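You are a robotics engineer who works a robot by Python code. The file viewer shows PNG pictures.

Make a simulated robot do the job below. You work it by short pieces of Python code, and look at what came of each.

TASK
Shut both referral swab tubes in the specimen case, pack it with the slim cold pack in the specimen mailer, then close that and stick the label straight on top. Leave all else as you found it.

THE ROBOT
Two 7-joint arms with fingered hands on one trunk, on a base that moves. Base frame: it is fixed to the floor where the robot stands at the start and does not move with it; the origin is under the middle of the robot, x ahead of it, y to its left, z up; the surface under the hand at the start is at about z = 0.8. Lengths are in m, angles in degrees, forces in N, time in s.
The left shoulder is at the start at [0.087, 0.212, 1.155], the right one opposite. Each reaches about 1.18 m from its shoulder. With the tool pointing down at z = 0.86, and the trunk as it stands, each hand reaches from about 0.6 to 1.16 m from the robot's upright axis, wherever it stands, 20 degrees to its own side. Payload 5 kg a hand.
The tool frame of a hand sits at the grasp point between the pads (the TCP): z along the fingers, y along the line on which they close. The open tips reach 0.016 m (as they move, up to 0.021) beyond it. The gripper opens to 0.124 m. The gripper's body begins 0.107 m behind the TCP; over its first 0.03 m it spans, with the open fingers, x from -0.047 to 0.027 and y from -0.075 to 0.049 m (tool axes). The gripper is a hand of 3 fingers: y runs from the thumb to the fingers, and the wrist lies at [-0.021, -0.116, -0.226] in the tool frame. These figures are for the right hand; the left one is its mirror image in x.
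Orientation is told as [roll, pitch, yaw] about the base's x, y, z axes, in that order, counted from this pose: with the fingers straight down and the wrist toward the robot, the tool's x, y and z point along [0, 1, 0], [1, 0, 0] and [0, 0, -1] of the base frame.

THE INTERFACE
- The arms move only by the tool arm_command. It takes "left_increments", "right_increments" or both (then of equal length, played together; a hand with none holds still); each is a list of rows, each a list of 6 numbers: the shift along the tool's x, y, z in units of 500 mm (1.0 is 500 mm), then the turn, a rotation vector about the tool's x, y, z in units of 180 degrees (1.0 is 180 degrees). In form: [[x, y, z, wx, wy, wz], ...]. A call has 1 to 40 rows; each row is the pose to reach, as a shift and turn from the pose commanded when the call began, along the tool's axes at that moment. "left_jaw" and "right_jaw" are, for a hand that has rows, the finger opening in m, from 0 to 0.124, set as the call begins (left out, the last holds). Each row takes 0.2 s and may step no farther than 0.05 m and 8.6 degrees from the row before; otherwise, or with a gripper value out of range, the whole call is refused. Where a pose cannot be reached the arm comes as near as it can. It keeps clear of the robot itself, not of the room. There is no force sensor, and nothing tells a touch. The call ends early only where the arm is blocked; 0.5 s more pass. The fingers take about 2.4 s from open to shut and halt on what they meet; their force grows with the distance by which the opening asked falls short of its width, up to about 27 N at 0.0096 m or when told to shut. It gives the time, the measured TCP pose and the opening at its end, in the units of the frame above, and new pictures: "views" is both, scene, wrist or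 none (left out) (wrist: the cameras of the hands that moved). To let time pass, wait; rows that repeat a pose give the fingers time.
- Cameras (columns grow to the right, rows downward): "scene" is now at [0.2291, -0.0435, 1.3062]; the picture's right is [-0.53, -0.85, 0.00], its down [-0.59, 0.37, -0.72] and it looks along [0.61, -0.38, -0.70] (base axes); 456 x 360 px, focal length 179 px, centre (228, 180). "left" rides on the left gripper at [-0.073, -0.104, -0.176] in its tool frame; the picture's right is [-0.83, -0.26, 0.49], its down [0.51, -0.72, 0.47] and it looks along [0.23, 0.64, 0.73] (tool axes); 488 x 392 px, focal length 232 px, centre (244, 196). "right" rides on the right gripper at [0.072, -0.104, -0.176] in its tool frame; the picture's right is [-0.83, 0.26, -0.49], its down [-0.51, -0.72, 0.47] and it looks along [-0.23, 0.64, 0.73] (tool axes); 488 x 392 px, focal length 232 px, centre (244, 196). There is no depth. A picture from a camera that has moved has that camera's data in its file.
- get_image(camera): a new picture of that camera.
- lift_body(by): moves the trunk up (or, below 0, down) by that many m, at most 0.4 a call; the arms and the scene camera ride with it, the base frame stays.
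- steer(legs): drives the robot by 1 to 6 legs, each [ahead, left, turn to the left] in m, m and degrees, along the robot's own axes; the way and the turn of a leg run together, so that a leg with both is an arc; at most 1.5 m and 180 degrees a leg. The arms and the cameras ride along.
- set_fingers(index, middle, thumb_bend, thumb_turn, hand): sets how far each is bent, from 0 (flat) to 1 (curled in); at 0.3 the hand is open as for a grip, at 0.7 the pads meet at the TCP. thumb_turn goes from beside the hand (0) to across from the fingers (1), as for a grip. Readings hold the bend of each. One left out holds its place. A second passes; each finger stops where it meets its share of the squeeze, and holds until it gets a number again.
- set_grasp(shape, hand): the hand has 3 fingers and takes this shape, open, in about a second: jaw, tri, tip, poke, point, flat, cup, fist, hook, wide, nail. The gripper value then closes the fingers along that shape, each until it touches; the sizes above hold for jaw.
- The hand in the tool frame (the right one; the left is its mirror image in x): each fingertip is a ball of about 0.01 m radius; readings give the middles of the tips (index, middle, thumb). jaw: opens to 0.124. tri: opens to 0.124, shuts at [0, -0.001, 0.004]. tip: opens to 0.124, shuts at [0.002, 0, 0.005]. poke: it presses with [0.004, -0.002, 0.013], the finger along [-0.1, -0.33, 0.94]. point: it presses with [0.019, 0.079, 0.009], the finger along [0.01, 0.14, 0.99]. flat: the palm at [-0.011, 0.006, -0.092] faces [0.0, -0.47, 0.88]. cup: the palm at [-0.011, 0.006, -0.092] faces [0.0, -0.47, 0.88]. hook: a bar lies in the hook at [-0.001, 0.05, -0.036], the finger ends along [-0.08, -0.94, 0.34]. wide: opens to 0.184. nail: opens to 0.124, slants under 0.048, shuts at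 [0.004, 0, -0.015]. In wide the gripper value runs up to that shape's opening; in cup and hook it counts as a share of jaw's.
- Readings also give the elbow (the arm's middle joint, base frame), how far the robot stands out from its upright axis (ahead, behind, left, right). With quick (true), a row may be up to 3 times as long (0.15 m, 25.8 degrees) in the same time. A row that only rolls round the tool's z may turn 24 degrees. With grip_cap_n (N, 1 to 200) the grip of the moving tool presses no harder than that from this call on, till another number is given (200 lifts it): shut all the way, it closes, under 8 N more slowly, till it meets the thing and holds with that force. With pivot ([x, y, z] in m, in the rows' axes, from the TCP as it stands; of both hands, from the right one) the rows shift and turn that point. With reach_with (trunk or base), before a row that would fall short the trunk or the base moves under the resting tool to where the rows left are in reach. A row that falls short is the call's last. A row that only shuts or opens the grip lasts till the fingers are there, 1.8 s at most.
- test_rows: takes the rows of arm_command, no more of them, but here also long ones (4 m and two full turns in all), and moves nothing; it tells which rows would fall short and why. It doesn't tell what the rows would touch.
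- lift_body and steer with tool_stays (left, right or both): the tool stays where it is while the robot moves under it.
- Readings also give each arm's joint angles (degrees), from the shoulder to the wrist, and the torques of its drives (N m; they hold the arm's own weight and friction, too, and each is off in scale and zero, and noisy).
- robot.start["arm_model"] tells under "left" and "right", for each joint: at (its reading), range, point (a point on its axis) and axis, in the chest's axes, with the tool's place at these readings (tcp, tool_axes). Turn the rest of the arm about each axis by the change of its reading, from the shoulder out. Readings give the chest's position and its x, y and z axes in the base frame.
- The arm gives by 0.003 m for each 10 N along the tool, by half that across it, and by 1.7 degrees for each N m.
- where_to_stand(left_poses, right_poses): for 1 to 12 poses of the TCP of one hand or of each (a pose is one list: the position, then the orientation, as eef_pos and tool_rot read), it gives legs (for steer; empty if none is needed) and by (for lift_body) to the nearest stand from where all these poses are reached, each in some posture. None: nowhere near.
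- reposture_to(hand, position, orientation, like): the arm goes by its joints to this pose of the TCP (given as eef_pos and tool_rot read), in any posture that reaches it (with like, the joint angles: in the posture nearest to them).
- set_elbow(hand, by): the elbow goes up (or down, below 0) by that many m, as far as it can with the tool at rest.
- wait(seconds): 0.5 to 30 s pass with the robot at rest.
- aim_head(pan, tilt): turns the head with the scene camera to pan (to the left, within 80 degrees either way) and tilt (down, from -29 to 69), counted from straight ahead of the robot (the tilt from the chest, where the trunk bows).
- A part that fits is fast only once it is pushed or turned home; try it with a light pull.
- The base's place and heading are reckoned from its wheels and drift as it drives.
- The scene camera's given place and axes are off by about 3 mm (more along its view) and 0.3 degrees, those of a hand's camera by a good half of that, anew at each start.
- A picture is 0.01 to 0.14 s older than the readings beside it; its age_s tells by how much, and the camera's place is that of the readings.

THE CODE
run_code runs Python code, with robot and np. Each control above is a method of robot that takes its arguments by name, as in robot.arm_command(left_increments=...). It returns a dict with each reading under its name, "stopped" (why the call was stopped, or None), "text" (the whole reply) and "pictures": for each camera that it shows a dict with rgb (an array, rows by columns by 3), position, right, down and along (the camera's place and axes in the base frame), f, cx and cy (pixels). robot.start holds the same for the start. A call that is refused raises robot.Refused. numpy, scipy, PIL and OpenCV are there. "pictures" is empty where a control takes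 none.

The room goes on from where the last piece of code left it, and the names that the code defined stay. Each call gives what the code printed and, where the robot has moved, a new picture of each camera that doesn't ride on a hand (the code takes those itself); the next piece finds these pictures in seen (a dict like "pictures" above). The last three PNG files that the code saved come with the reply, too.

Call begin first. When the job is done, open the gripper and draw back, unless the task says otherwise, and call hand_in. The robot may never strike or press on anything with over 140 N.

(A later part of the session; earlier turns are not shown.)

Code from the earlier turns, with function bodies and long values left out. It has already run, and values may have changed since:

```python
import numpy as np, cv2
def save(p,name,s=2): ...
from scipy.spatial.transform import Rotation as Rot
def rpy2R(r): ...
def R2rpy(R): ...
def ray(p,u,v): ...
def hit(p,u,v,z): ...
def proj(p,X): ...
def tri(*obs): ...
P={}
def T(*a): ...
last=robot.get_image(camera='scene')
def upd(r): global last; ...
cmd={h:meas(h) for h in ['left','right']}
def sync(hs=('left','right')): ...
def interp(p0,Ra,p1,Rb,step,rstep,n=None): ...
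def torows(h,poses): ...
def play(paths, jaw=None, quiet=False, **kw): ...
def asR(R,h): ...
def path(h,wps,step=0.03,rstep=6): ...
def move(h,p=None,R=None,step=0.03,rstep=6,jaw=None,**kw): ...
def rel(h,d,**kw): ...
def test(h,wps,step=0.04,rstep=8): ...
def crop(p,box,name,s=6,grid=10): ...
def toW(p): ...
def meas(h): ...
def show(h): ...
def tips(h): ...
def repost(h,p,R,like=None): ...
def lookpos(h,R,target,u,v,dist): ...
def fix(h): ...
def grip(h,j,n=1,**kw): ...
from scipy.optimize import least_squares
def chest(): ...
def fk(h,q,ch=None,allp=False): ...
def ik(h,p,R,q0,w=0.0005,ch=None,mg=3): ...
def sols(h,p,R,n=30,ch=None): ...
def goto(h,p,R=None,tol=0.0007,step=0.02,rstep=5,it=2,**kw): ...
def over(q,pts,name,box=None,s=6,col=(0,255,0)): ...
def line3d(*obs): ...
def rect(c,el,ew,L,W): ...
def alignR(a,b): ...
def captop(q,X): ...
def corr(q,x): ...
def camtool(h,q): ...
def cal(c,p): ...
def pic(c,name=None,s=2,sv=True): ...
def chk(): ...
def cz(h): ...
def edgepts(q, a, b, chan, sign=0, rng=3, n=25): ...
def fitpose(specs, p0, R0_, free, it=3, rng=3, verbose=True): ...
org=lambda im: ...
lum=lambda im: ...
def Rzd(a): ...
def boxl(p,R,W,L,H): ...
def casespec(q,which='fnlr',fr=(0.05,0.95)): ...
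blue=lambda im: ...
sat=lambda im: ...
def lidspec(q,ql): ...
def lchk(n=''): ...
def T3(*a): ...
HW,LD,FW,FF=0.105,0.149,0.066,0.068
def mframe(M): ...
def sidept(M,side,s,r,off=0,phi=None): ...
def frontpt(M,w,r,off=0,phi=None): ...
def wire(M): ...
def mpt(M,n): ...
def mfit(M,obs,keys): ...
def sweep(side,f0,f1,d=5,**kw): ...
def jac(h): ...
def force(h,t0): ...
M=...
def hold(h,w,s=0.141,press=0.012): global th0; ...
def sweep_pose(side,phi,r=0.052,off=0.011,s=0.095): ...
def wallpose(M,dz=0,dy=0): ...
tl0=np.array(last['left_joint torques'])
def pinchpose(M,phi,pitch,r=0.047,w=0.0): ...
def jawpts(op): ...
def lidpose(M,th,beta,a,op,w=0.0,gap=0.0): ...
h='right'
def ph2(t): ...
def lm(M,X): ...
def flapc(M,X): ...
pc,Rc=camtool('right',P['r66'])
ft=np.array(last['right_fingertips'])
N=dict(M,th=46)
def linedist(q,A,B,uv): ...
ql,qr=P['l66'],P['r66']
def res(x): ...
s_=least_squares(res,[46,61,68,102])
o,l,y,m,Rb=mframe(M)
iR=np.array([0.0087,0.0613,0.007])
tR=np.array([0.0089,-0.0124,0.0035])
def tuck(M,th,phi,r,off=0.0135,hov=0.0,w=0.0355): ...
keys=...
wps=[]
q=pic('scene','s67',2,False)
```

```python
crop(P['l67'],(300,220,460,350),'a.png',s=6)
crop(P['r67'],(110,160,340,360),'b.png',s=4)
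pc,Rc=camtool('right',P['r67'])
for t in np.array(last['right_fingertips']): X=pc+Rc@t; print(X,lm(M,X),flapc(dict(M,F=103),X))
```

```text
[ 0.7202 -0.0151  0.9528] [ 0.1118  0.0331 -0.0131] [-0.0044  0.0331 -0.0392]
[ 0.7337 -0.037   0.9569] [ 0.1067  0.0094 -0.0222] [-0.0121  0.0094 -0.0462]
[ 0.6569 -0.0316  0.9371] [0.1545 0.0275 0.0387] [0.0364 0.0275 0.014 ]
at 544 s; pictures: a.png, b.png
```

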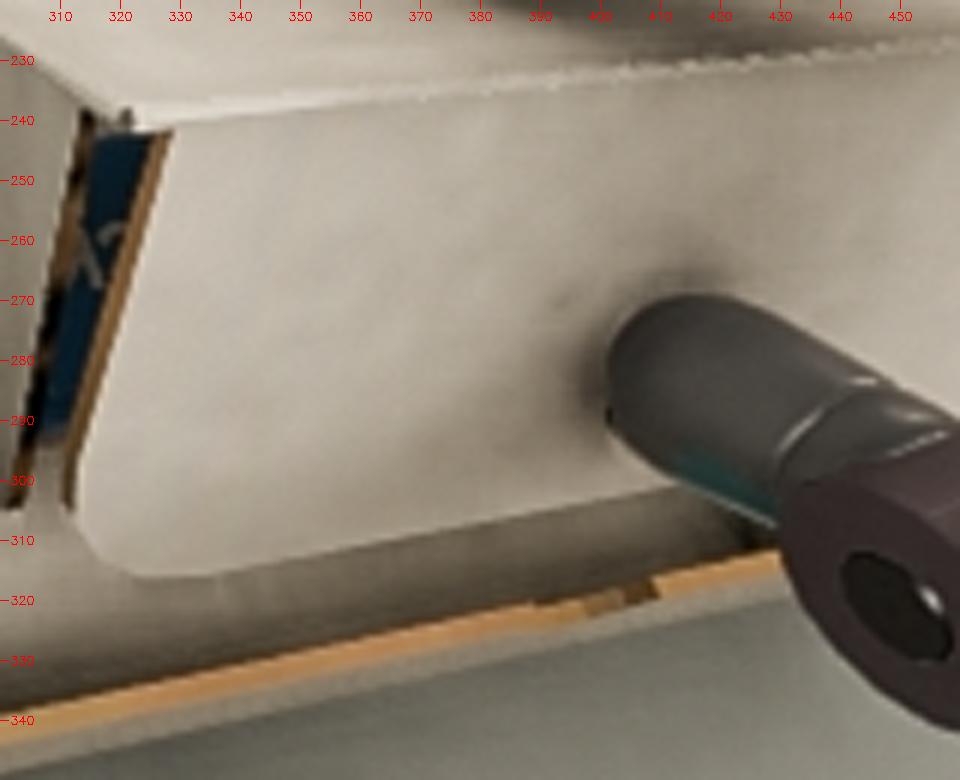

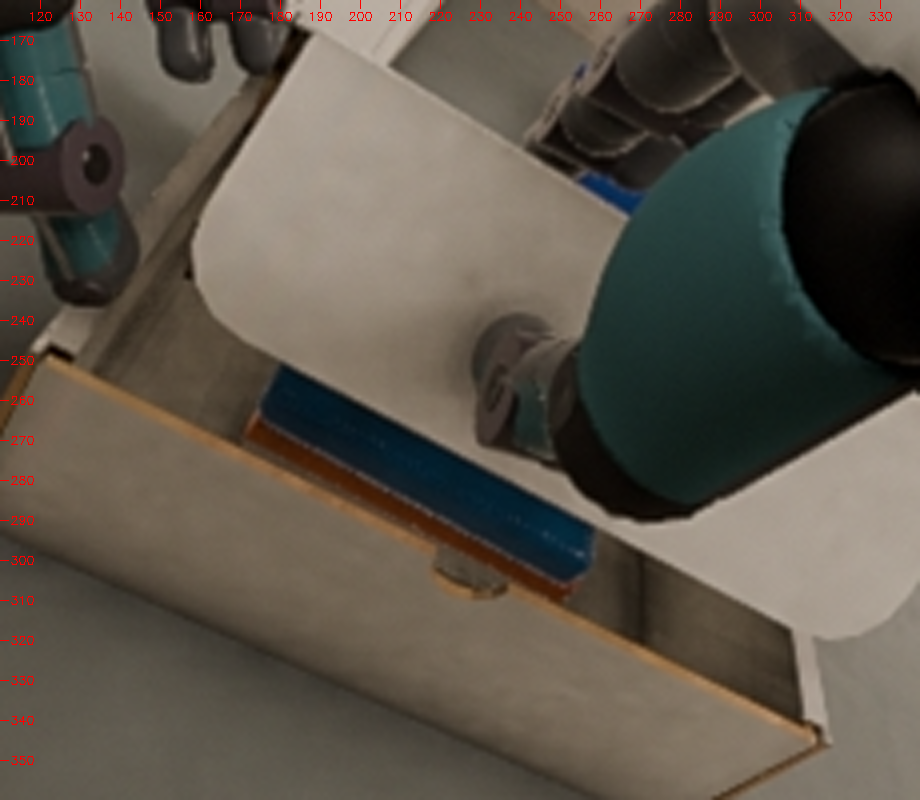

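```python
def fitflap(M,tip,crease,wall=[]):
    def res(x):
        N=dict(M,th=x[0],F=x[1]);r=[]
        A,B=frontpt(N,0.08,FF,0.0015),frontpt(N,-0.08,FF,0.0015)
        for q,uv in tip: r.append(linedist(q,A,B,uv))
        o,l,y,m,_=mframe(N);A=frontpt(N,0.08,0)+0.001*l-0.001*m;B=A-0.16*y
        for q,uv in crease: r.append(linedist(q,A,B,uv))
        return np.array(r)
    s_=least_squares(res,[M['th'],M['F']]);N=dict(M,th=s_.x[0],F=s_.x[1])
    o,l,y,m,Rb=mframe(N);X=Rb.T@(frontpt(N,0,FF,0.0015)-o)
    print(s_.x,s_.fun,'tip',X,'radius',np.hypot(X[0],X[2]));return N
ql,qr=P['l67'],P['r67']
tl=[(ql,(340,314.5)),(ql,(410,301.3))];cl=[(ql,(340,238.5)),(ql,(450,228))]
tr=[(qr,(170,246)),(qr,(300,313))];cr=[(qr,(210,178.5)),(qr,(260,211))]
fitflap(M,tl,cl);fitflap(M,tr,cr);N=fitflap(M,tl+tr,cl+cr)
o,l,y,m,Rb=mframe(M)
def planeX(q,uv1,uv2):
    n=np.cross(ray(q,*uv1),ray(q,*uv2));return n/np.linalg.norm(n),np.array(q['position'])
def edge2(a,b,w=0.0):
    (n1,c1),(n2,c2)=planeX(*a),planeX(*b)
    X=np.linalg.solve(np.array([n1,n2,y]),[n1@c1,n2@c2,y@o+w]);return Rb.T@(X-o)
print('tip',edge2((ql,(340,314.5),(410,301.3)),(qr,(170,246),(300,313)),0.04))
print('wall inner',edge2((ql,(301,339),(385,321)),(qr,(135,254.5),(305,339)),0.04))
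for uv in [(135,254.5),(305,339)]: print(Rb.T@(hit(qr,*uv,0.875)-o))
```

```text
[ 36.8148 103.0766] [-0.9048  1.0001 -0.8436  0.9929] tip [-0.148   0.      0.0276] radius 0.15059171072295513
[ 37.5575 100.9419] [-0.1533  0.179  -0.7594  0.8067] tip [-0.1499  0.      0.0307] radius 0.15303510681604213
[ 37.0914 102.8759] [-0.8499  1.0498 -0.3231  0.0336  0.3096  1.9727 -2.1391 -0.492 ] tip [-0.1481  0.      0.0285] radius 0.15082231007919764
tip [-0.1483  0.04    0.0289]
wall inner [-0.1556  0.04    0.0064]
[-0.15    0.1025  0.    ]
[-0.1525 -0.1028  0.    ]
at 544 s; pictures: none, as the robot has not moved
```

```python
M['th']=37.1;M['F']=102.9
o,l,y,m,Rb=mframe(M)
def about(pose,deg,c=None):
    # rotate pose about the hinge axis; deg>0 closes the lid
    c=o if c is None else c
    Q=Rot.from_rotvec(-np.radians(deg)*y).as_matrix()
    return c+Q@(pose[0]-c),Q@pose[1]
f=np.radians(105);n=-l*np.sin(f)+m*np.cos(f)
p0=(cmd[h][0]+0.003*n,cmd[h][1])
print(about((o+LD*l,np.eye(3)),8)[0]-o,LD*l)
play({h:path(h,[p0]+[about(p0,d) for d in (2,4,6,8)],0.003,2)}); print(force('left',tl0),last['right_fingertips'])
M['th']=29;M['F']=107
q=pic('right','r68',2,False); over(q,wire(M),'r68.png',box=(100,150,350,380),s=4)
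q=pic('left','l68',2,False); over(q,wire(M),'l68.png',box=(240,180,488,380),s=4)
```

```text
[-0.1284 -0.0216  0.0725] [-0.1172 -0.0198  0.0899]
right pos [ 0.6592 -0.0346  0.9166] rot [ -0.3 -28.    9.6] open 0.0507 err [-0.3 -2.6  0.3] J [97.8, 45.7, -80.8, 136.7, 8.7, -83.0, 79.4] elb [ 0.41 -0.53  1.03]
[  3.7847  -6.2623 -16.4029] [[0.0078, 0.0594, 0.0067], [-0.016, 0.0698, 0.0061], [0.0009, -0.006, -0.0004]]
at 547 s; pictures: scene, r68.png, l68.png
```

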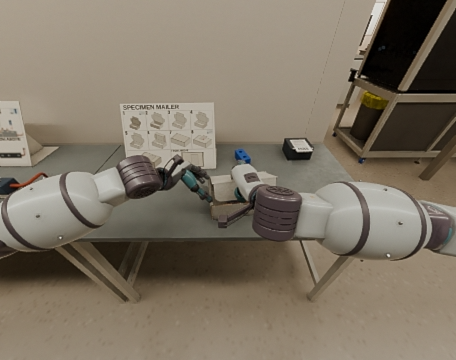

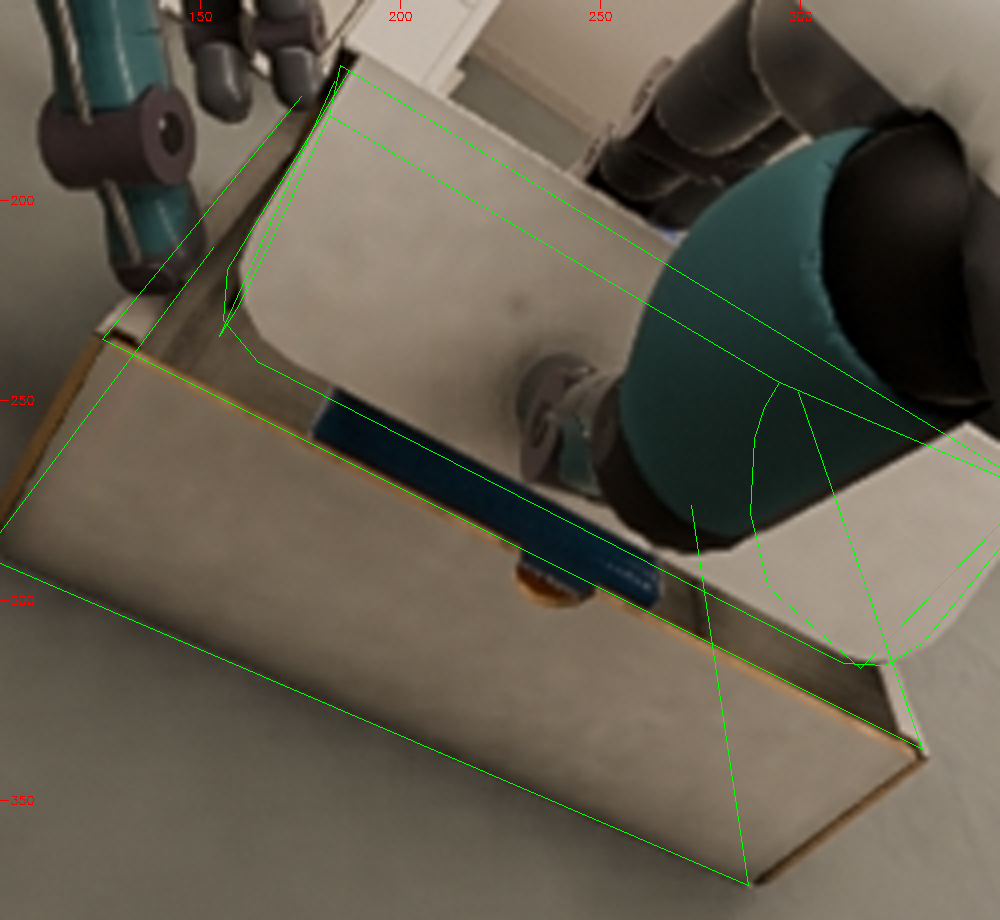

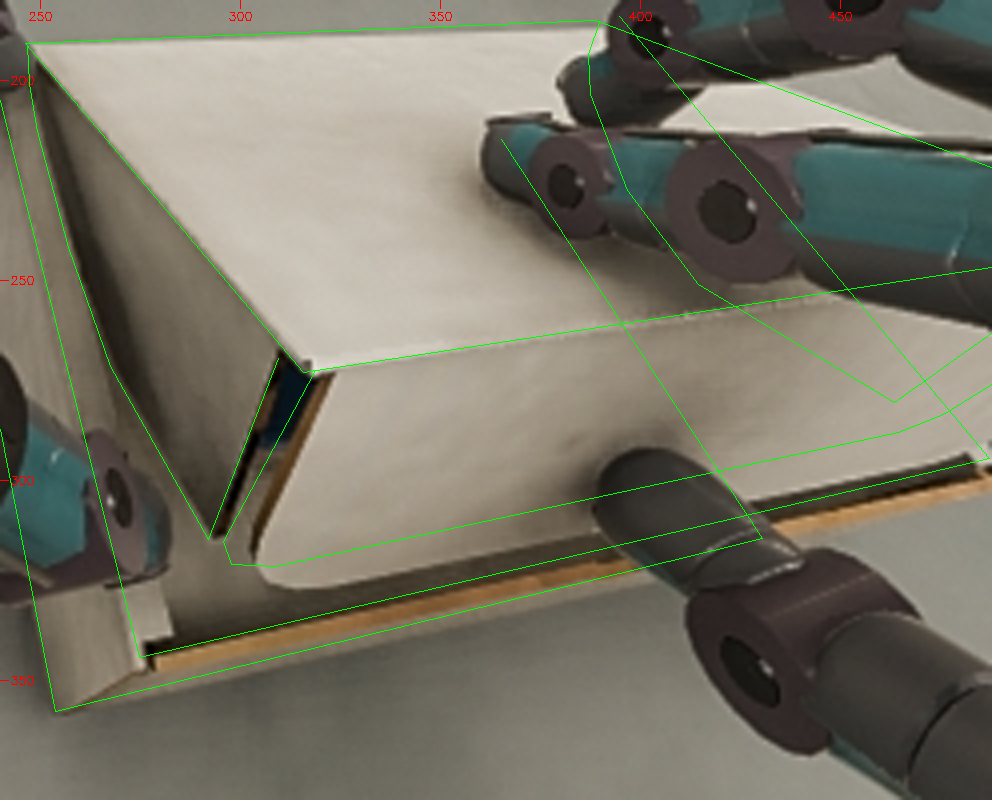

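```python
ql,qr=P['l68'],P['r68']
def edgepts(q,A,B,n=12,half=4,sign=1,ch=None):
    # subpixel strongest gradient across the segment A-B
    from scipy.ndimage import map_coordinates
    g=q['rgb'].astype(float); g=g.mean(2) if ch is None else ch(g)
    A,B=np.array(A,float),np.array(B,float);d=(B-A)/np.linalg.norm(B-A);nn=np.array([-d[1],d[0]]);out=[]
    ts=np.arange(-half,half+.01,0.1)
    for s in np.linspace(0,1,n):
        c=A+s*(B-A);v=np.zeros(len(ts))
        for k in (-1,0,1):
            X=c+k*d+ts[:,None]*nn; v+=map_coordinates(g,[X[:,1]-0.5,X[:,0]-0.5],order=3)
        gr=np.gradient(v)*sign;out.append(c+ts[np.argmax(gr)]*nn)
    out=np.array(out);c=out.mean(0);u=np.linalg.svd(out-c)[2][0]
    return tuple(c+u*((A-c)@u)),tuple(c+u*((B-c)@u))
e1=edgepts(ql,(325,326),(380,315.5),sign=-1);e2=edgepts(qr,(172,239),(228,269.5),sign=-1)
oc=lambda g:g[...,0]-g[...,2]
w1=edgepts(ql,(290,341.5),(380,322),sign=1,ch=oc,half=3);w2=edgepts(qr,(135,236.5),(220,281.5),sign=1,ch=oc,half=3)
print(np.round([e1,e2,w1,w2],1).tolist())
print('tip',edge2((ql,*e1),(qr,*e2),0.05),'wall',edge2((ql,*w1),(qr,*w2),0.05))
for q,w in ((ql,w1),(qr,w2)):
    for uv in w: print(Rb.T@(hit(q,*uv,0.875)-o))
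fitflap(M,[(ql,e1[0]),(ql,e1[1])],[(ql,(330,271)),(ql,(440,255))])
print(ql['position'],qr['position'])
pc,Rc=camtool('right',qr)
for t in np.array(last['right_fingertips']): X=pc+Rc@t; print(X,lm(M,X),flapc(dict(M,F=103),X))
```

```text
[[[325.0, 326.2], [379.9, 315.0]], [[171.6, 239.7], [227.8, 269.8]], [[290.0, 341.5], [380.1, 322.3]], [[134.5, 237.5], [220.2, 281.0]]]
tip [-0.1515  0.05    0.0153] wall [-0.1551  0.05    0.0027]
[-0.154   0.1048  0.    ]
[-0.1553  0.0205  0.    ]
[-0.1516  0.1099  0.    ]
[-0.1522  0.0233  0.    ]
[ 28.8536 103.0956] [-0.5657  0.6103 -0.3787  0.4446] tip [-0.1504 -0.      0.0069] radius 0.15056985746030838
[0.6065 0.1158 1.0712] [0.4763 0.0083 1.0236]
[ 0.7135 -0.0163  0.9384] [ 0.1079  0.0332 -0.0127] [-0.0031  0.0332 -0.0429]
[ 0.7262 -0.0382  0.9439] [ 0.1028  0.0094 -0.0218] [-0.0109  0.0094 -0.0499]
[ 0.6544 -0.0333  0.9141] [0.1496 0.0262 0.0382] [0.0371 0.0262 0.0092]
at 547 s; pictures: none, as the robot has not moved
```

```python
p0=(cmd[h][0]+Rb@[0.0015,0,0],cmd[h][1])
play({h:path(h,[p0]+[about(p0,d) for d in (2,4,6)],0.003,1)}); print(force('left',tl0),last['right_fingertips'])
M['th']=23.5;M['F']=105
q=pic('right','r69',2,False); over(q,wire(M),'r69.png',box=(100,150,350,380),s=4)
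q=pic('left','l69',2,False); crop(q,(240,180,488,380),'l69.png',s=4,grid=50)
```

```text
right pos [ 0.6564 -0.036   0.9006] rot [  0.1 -33.8   9.6] open 0.052 err [-1.1 -3.7 -0.6] J [93.5, 46.7, -82.8, 137.2, -2.9, -80.9, 81.9] elb [ 0.4  -0.54  1.  ]
[  1.962   -5.0548 -15.559 ] [[0.0084, 0.061, 0.0067], [-0.016, 0.0698, 0.0061], [0.0016, -0.0065, 0.0]]
at 549 s; pictures: scene, r69.png, l69.png
```

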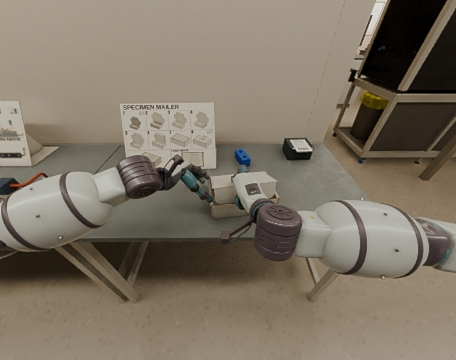

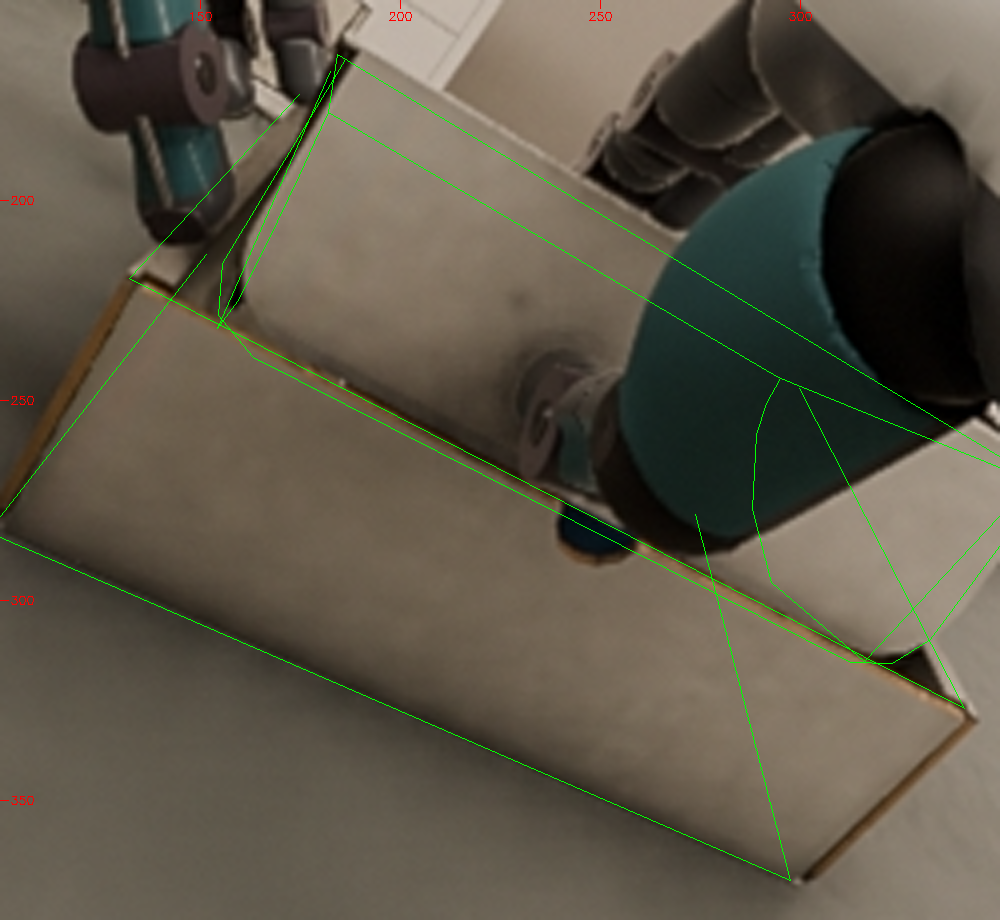

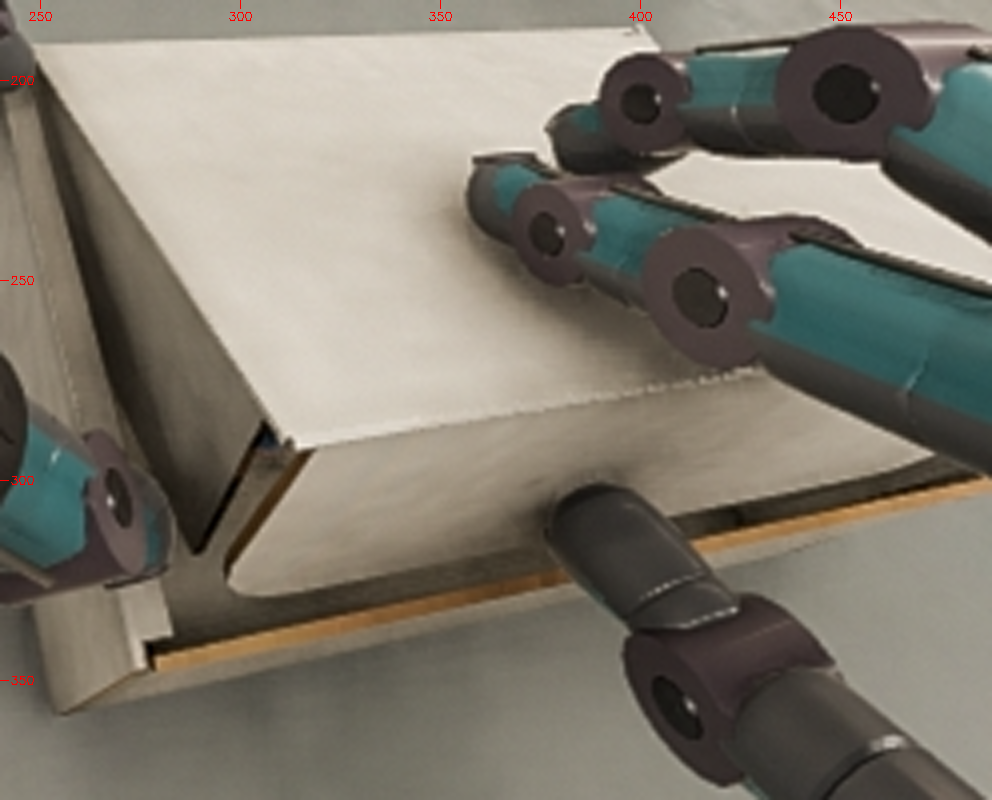

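```python
p0=cmd[h]
p1=about(p0,3.2)
play({h:path(h,[p1],0.003,1)}); print(force('left',tl0),last['right_fingertips'])
q=pic('left','l70a',2,False); crop(q,(240,180,488,380),'l70a.png',s=4,grid=50)
r=upd(robot.set_fingers(thumb_bend=0.45,hand='right')); upd(robot.wait(seconds=0.5)); print(last['right_bend'],last['right_fingertips'],force('left',tl0))
q=pic('right','r70',2,False); crop(q,(100,150,350,380),'r70.png',s=4,grid=50)
q=pic('left','l70',2,False); crop(q,(240,180,488,380),'l70.png',s=4,grid=50)
```

```text
right pos [ 0.6553 -0.0364  0.8926] rot [  0.1 -37.2   9.4] open 0.052 err [-0.9 -3.8 -0.4] J [92.2, 46.8, -84.8, 137.3, -9.4, -80.7, 83.9] elb [ 0.39 -0.54  0.99]
[  1.9799  -4.7315 -15.2807] [[0.0084, 0.061, 0.0067], [-0.016, 0.0698, 0.0061], [0.0016, -0.0065, 0.0]]
[0.36, 0.31, 0.5, 1.0] [[0.0079, 0.0579, 0.0083], [-0.016, 0.0698, 0.0061], [-0.002, -0.0338, 0.0023]] [  3.0747  -5.6931 -16.5179]
at 552 s; pictures: scene, l70a.png, r70.png, l70.png
```

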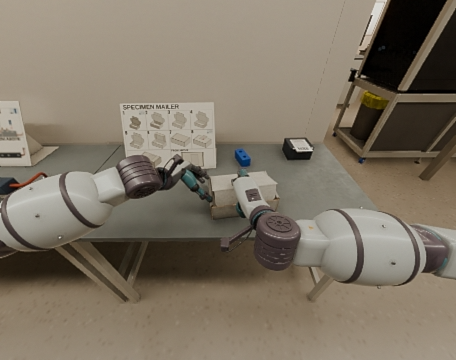

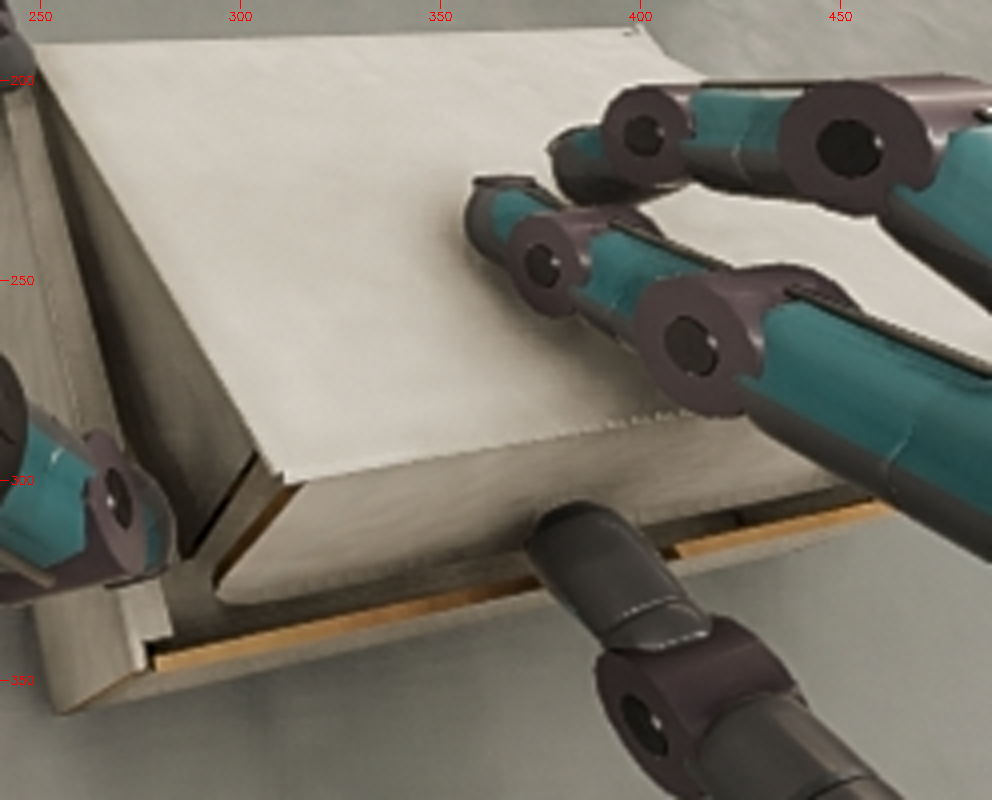

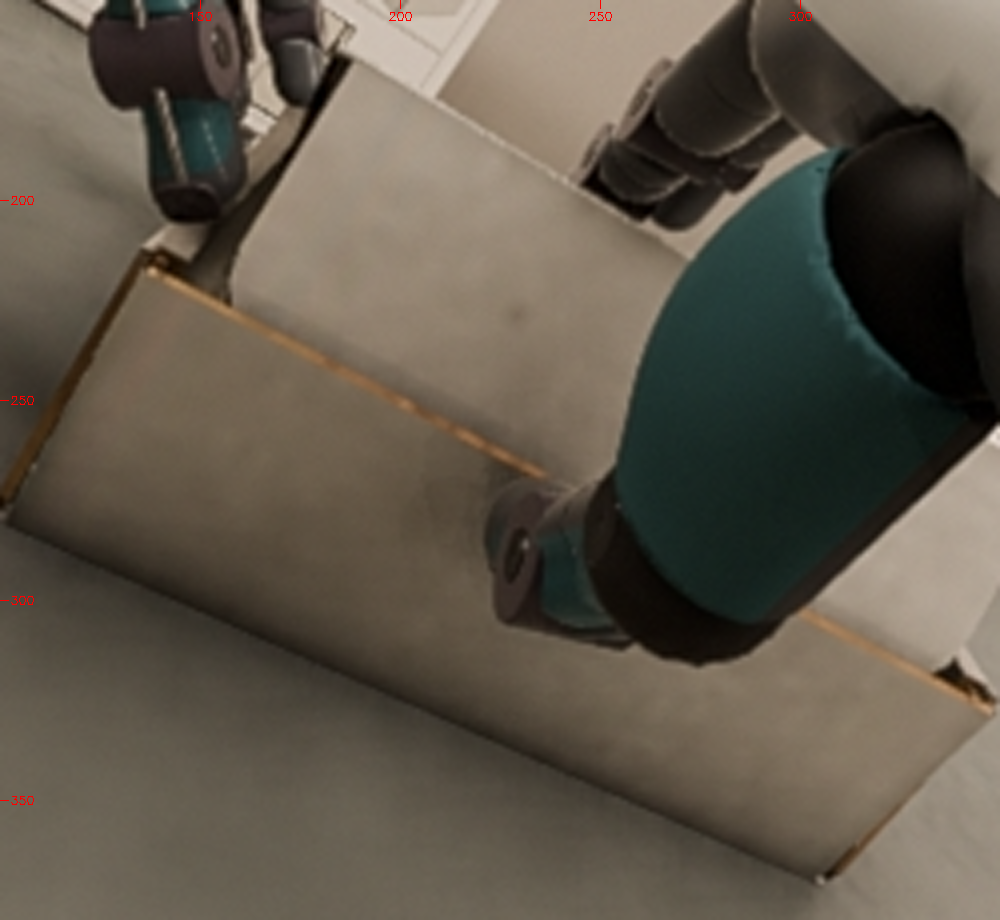

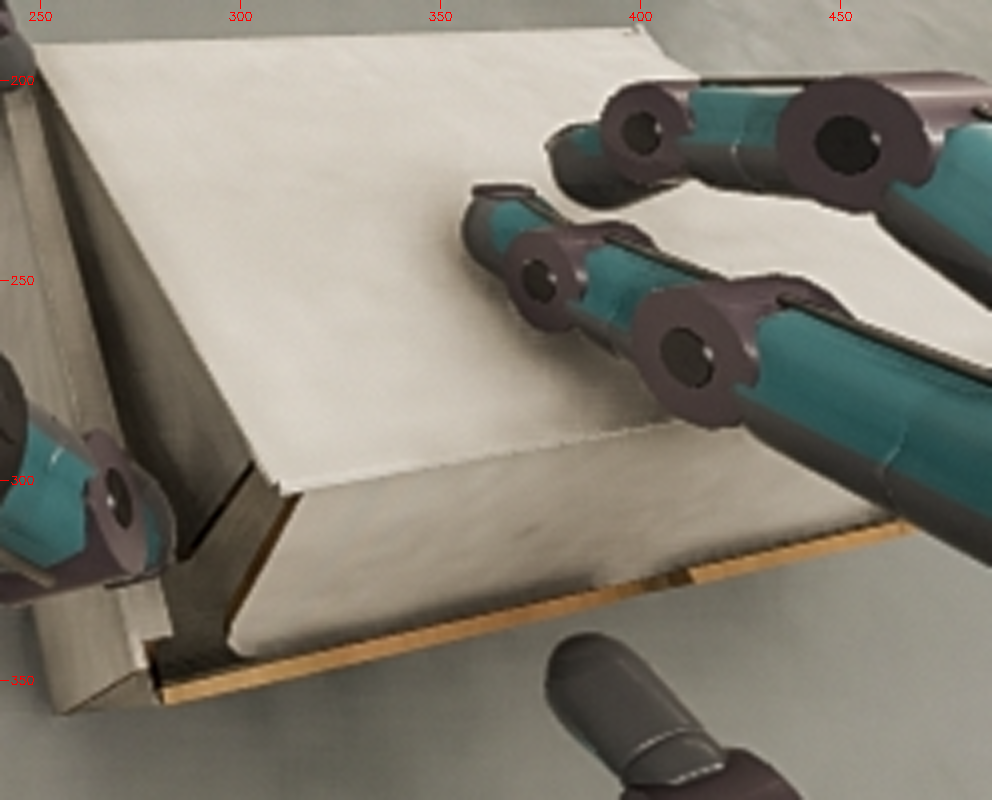

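```python
r=upd(robot.set_fingers(thumb_bend=0.33,hand='right'))
pc,Rc=camtool('right',P['r70']);iR=np.array(last['right_fingertips'])[0]
Xi=cmd[h][0]+cmd[h][1]@iR;Xm=pc+Rc@iR
print(Xi,Xm,lm(dict(M,th=19.5),Xi),lm(dict(M,th=19.5),Xm))
s0,w0,m0=lm(dict(M,th=19.5),Xi)
def idxpose(th,pitch,s=s0,w=w0,mm=m0):
    o,l,y,m,Rz=mframe(dict(M,th=th));R=Rz@rpy2R([0,pitch,0]);return o+s*l+w*y+mm*m-R@iR,R
wps=[idxpose(t,-37+(19.5-t)*1.2) for t in np.linspace(18,8,6)]
play({h:path(h,wps,0.004,2)}); print(force('left',tl0),last['right_fingertips'])
q=pic('right','r71',2,False); crop(q,(100,150,350,380),'r71.png',s=4,grid=50)
q=pic('left','l71',2,False); crop(q,(240,180,488,380),'l71.png',s=4,grid=50)
```

```text
[ 0.7054 -0.0163  0.9213] [ 0.7044 -0.0174  0.9215] [ 0.1062  0.0345 -0.0115] [ 0.1073  0.0336 -0.0113]
right pos [ 0.6432 -0.0376  0.8849] rot [  0.1 -23.3   9.4] open 0.1108 err [-0.6 -2.9 -1.1] J [96.3, 45.9, -81.7, 136.7, 11.1, -83.3, 79.6] elb [ 0.41 -0.53  1.02]
[  2.794   -5.5666 -16.5545] [[0.0065, 0.0591, 0.0068], [-0.016, 0.0698, 0.0061], [-0.0078, -0.0666, 0.0035]]
at 556 s; pictures: scene, r71.png, l71.png
```

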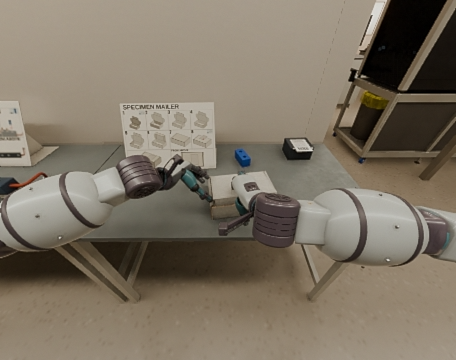

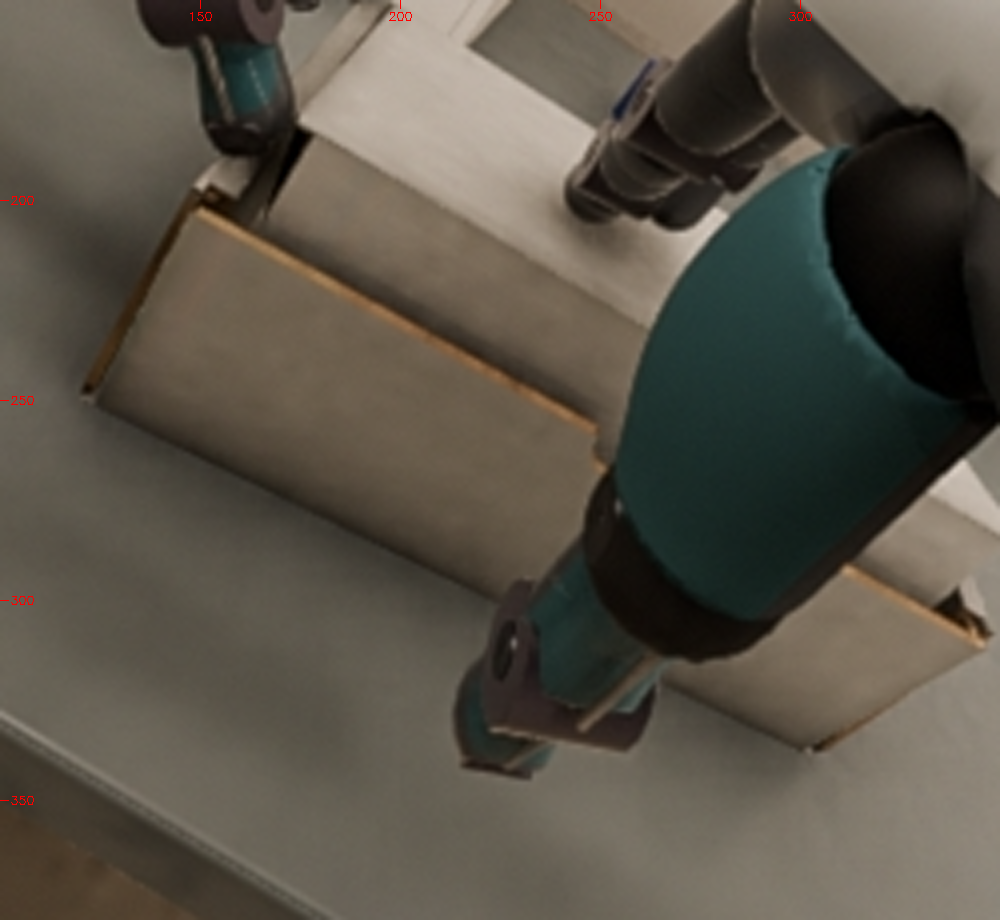

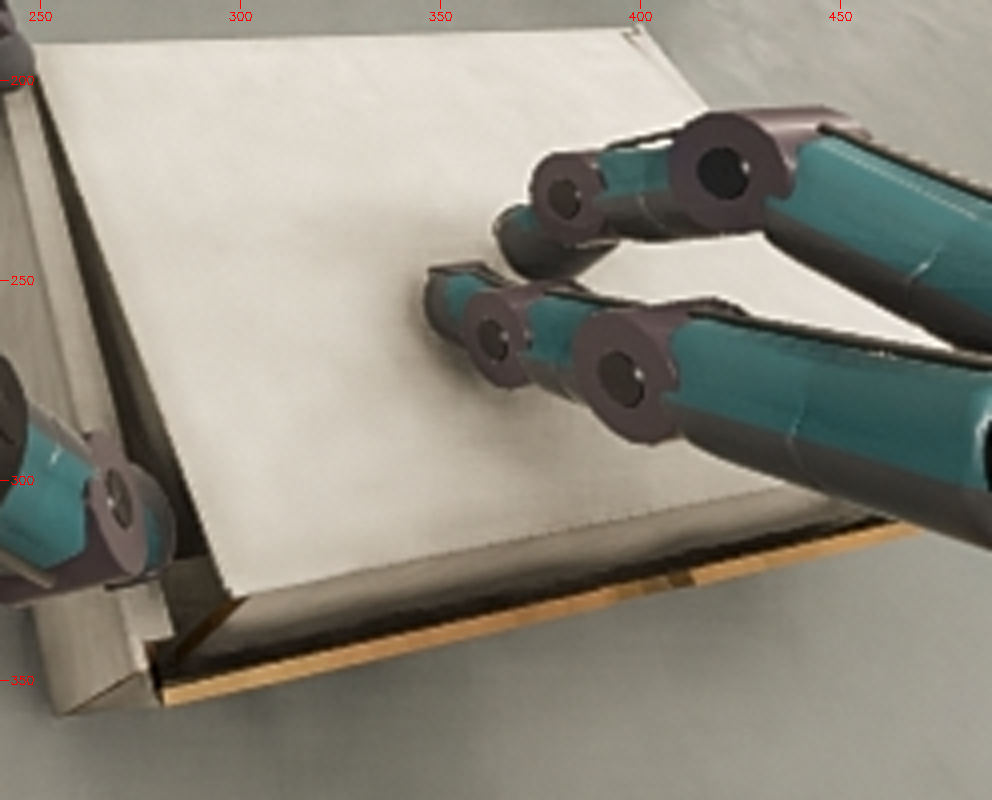

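```python
tr0=np.array(last['right_joint torques'])
wps=[idxpose(t,-37+(19.5-t)*1.2) for t in np.linspace(7,0,5)]
play({h:path(h,wps,0.003,2)}); print(force('left',tl0),force(h,tr0),last['right_fingertips'])
M['th']=0;M['F']=90
q=pic('right','r72',2,False); crop(q,(100,100,380,380),'r72.png',s=3,grid=50)
q=pic('left','l72',2,False); crop(q,(240,180,488,380),'l72.png',s=4,grid=50)
pc,Rc=camtool('right',P['r72']);print(pc+np.array(last['right_fingertips'])@Rc.T)
```

```text
right pos [ 0.6406 -0.0387  0.8828] rot [  0.  -13.5   9.6] open 0.1099 err [ 1.1 -3.4  1.9] J [98.6, 44.8, -78.9, 134.0, 25.2, -84.7, 76.1] elb [ 0.42 -0.52  1.03]
[  1.8619  -4.6886 -15.8204] [ 0.7805 -0.3571  0.3876] [[0.0085, 0.0581, 0.0082], [-0.016, 0.0698, 0.0061], [-0.0078, -0.0666, 0.0035]]
[[ 0.6969 -0.019   0.8863]
 [ 0.7118 -0.0413  0.891 ]
 [ 0.5791 -0.0557  0.8619]]
at 558 s; pictures: scene, r72.png, l72.png
```

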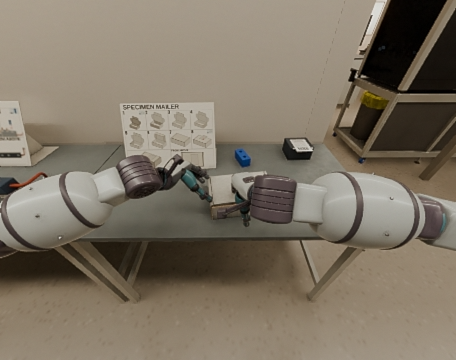

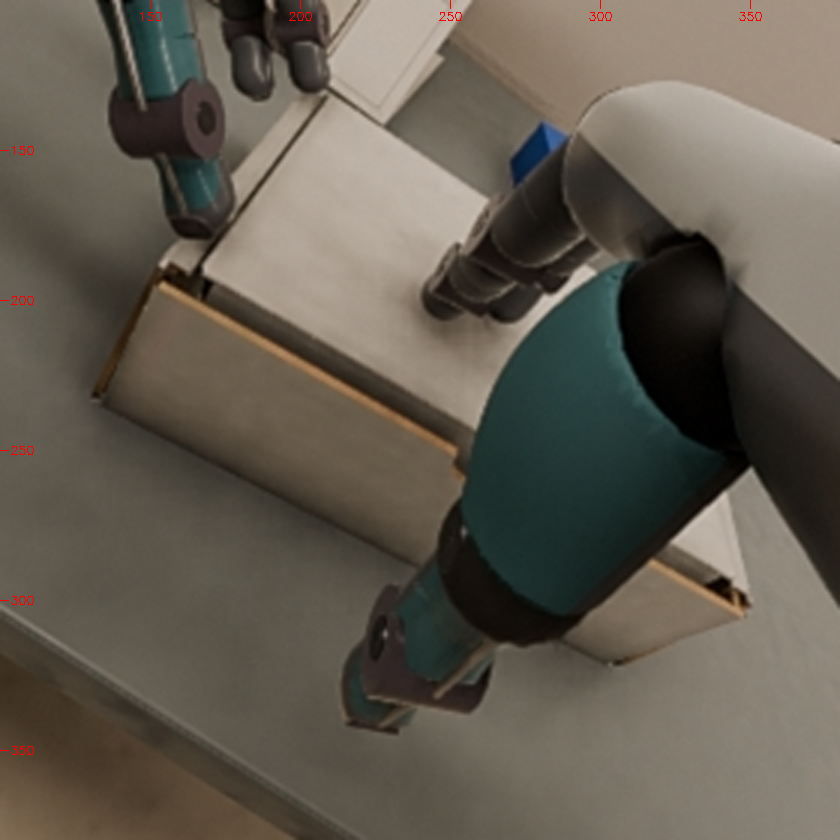

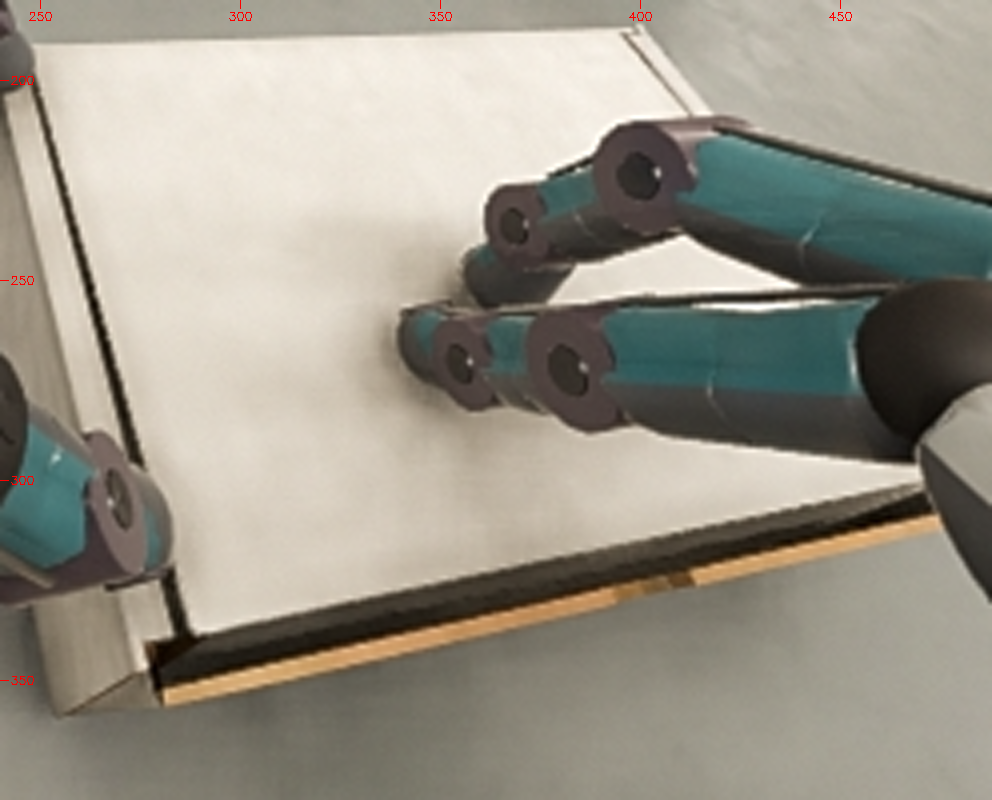

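```python
iR=np.array([0.0085,0.0581,0.0082])
wps=[idxpose(0,pt,s=s,mm=-0.009) for pt,s in zip(np.linspace(-15,-25,5),np.linspace(0.106,0.096,5))]
play({h:path(h,wps,0.003,2)},grip_cap_n=14); print(force('left',tl0),last['right_fingertips'])
def boxtips(q,h='right'):
    o,l,y,m,Rb=mframe(M);pc,Rc=camtool(h,q);return (pc+np.array(last[h+'_fingertips'])@Rc.T-o)@Rb
for b in (0.55,0.64,0.7):
    r=upd(robot.set_fingers(thumb_bend=b,hand='right')); 
    q=pic('right','r73',2,False);print(b,last['right_fingertips'],boxtips(q)[[0,2]].round(4).tolist(),force('left',tl0))
crop(q,(100,100,380,380),'r73.png',s=3,grid=50)
q=pic('left','l73',2,False); crop(q,(240,180,488,380),'l73.png',s=4,grid=50)
```

```text
right pos [ 0.6501 -0.0367  0.8667] rot [ -0.2 -24.9   9.8] open 0.1097 err [-1.6 -2.8 -0.2] J [94.2, 45.9, -82.5, 135.2, 6.8, -81.1, 79.9] elb [ 0.4  -0.53  1.  ]
[  2.6692  -5.4253 -16.505 ] [[0.0068, 0.0569, 0.0083], [-0.016, 0.0698, 0.0061], [-0.0078, -0.0666, 0.0035]]
0.55 [[0.0071, 0.0586, 0.0082], [-0.016, 0.0698, 0.0061], [-0.0032, -0.0375, 0.0032]] [[-0.0967, 0.0311, 0.0079], [-0.1861, 0.0206, -0.0277]] [  2.2971  -5.1422 -16.2959]
0.64 [[0.0071, 0.0586, 0.0082], [-0.016, 0.0698, 0.0061], [0.001, -0.0184, 0.0023]] [[-0.0971, 0.0309, 0.0077], [-0.1695, 0.0246, -0.0191]] [  2.2794  -5.206  -16.0078]
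0.7 [[0.0078, 0.06, 0.0063], [-0.016, 0.0698, 0.0061], [0.0004, -0.0134, 0.003]] [[-0.0969, 0.0333, 0.0082], [-0.165, 0.0257, -0.0193]] [  2.3008  -5.3336 -15.9783]
at 564 s; pictures: scene, r73.png, l73.png
```

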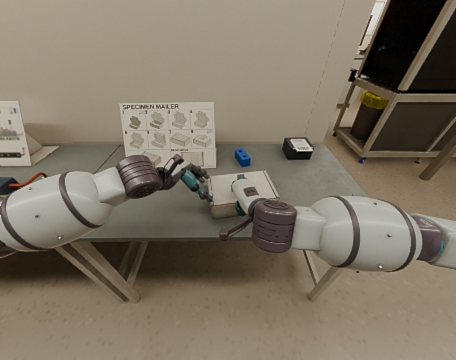

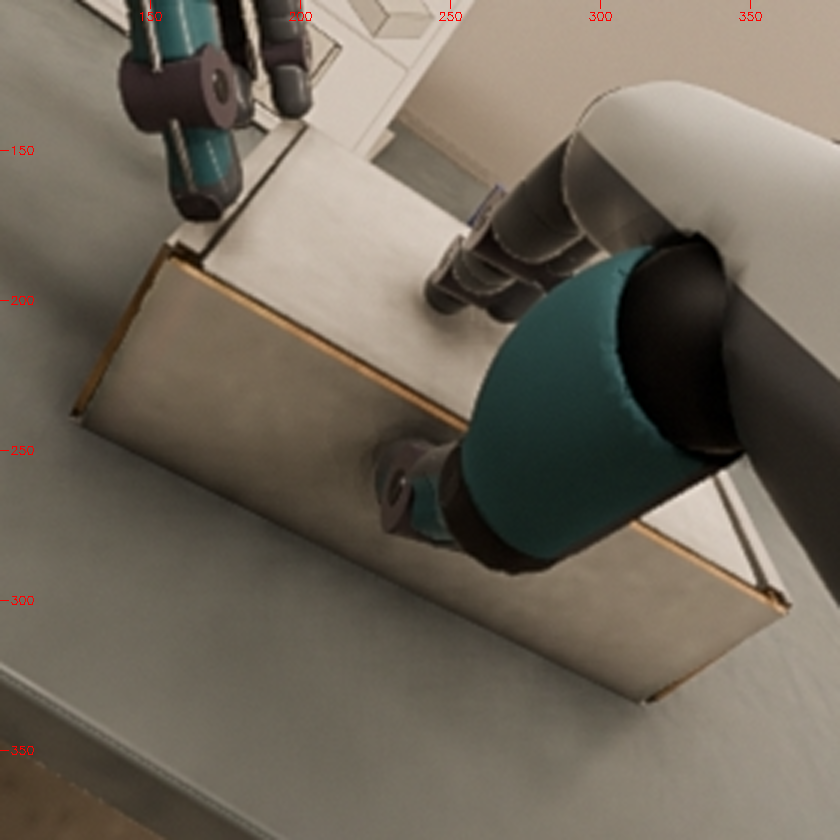

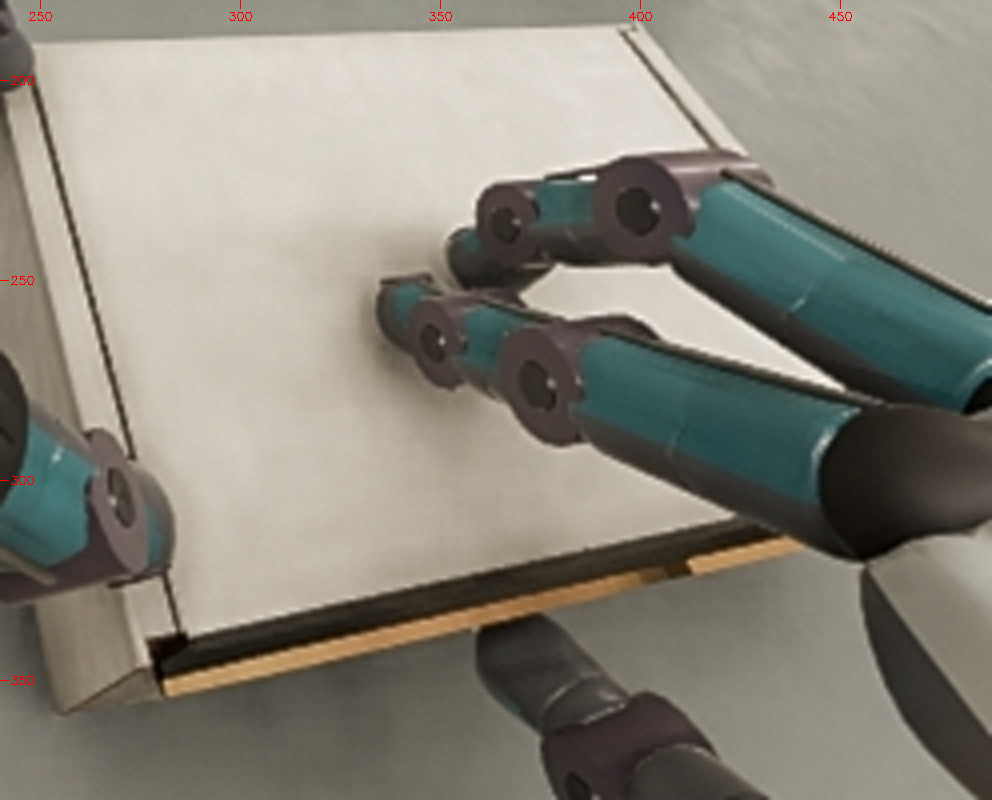

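```python
o,l,y,m,Rb=mframe(M)
rel(h,Rb@[0.003,0,0],step=0.001)
q=pic('right','r74',2,False);print(last['right_fingertips'],boxtips(q)[[0,2]].round(4).tolist(),force('left',tl0))
crop(q,(100,100,380,380),'r74.png',s=3,grid=50)
q=pic('left','l74',2,False); crop(q,(240,180,488,380),'l74.png',s=4,grid=50)
```

```text
right pos [ 0.6544 -0.0383  0.865 ] rot [ -0.2 -24.5   9.8] open 0.0597 err [-0.3 -4.8 -1.9] J [94.7, 46.0, -82.9, 134.9, 7.3, -80.8, 80.1] elb [ 0.4  -0.53  1.01]
[[0.0078, 0.06, 0.0063], [-0.016, 0.0698, 0.0061], [0.0004, -0.0134, 0.003]] [[-0.0944, 0.032, 0.0103], [-0.1626, 0.0241, -0.0171]] [  1.9911  -5.2728 -15.8932]
at 565 s; pictures: scene, r74.png, l74.png
```

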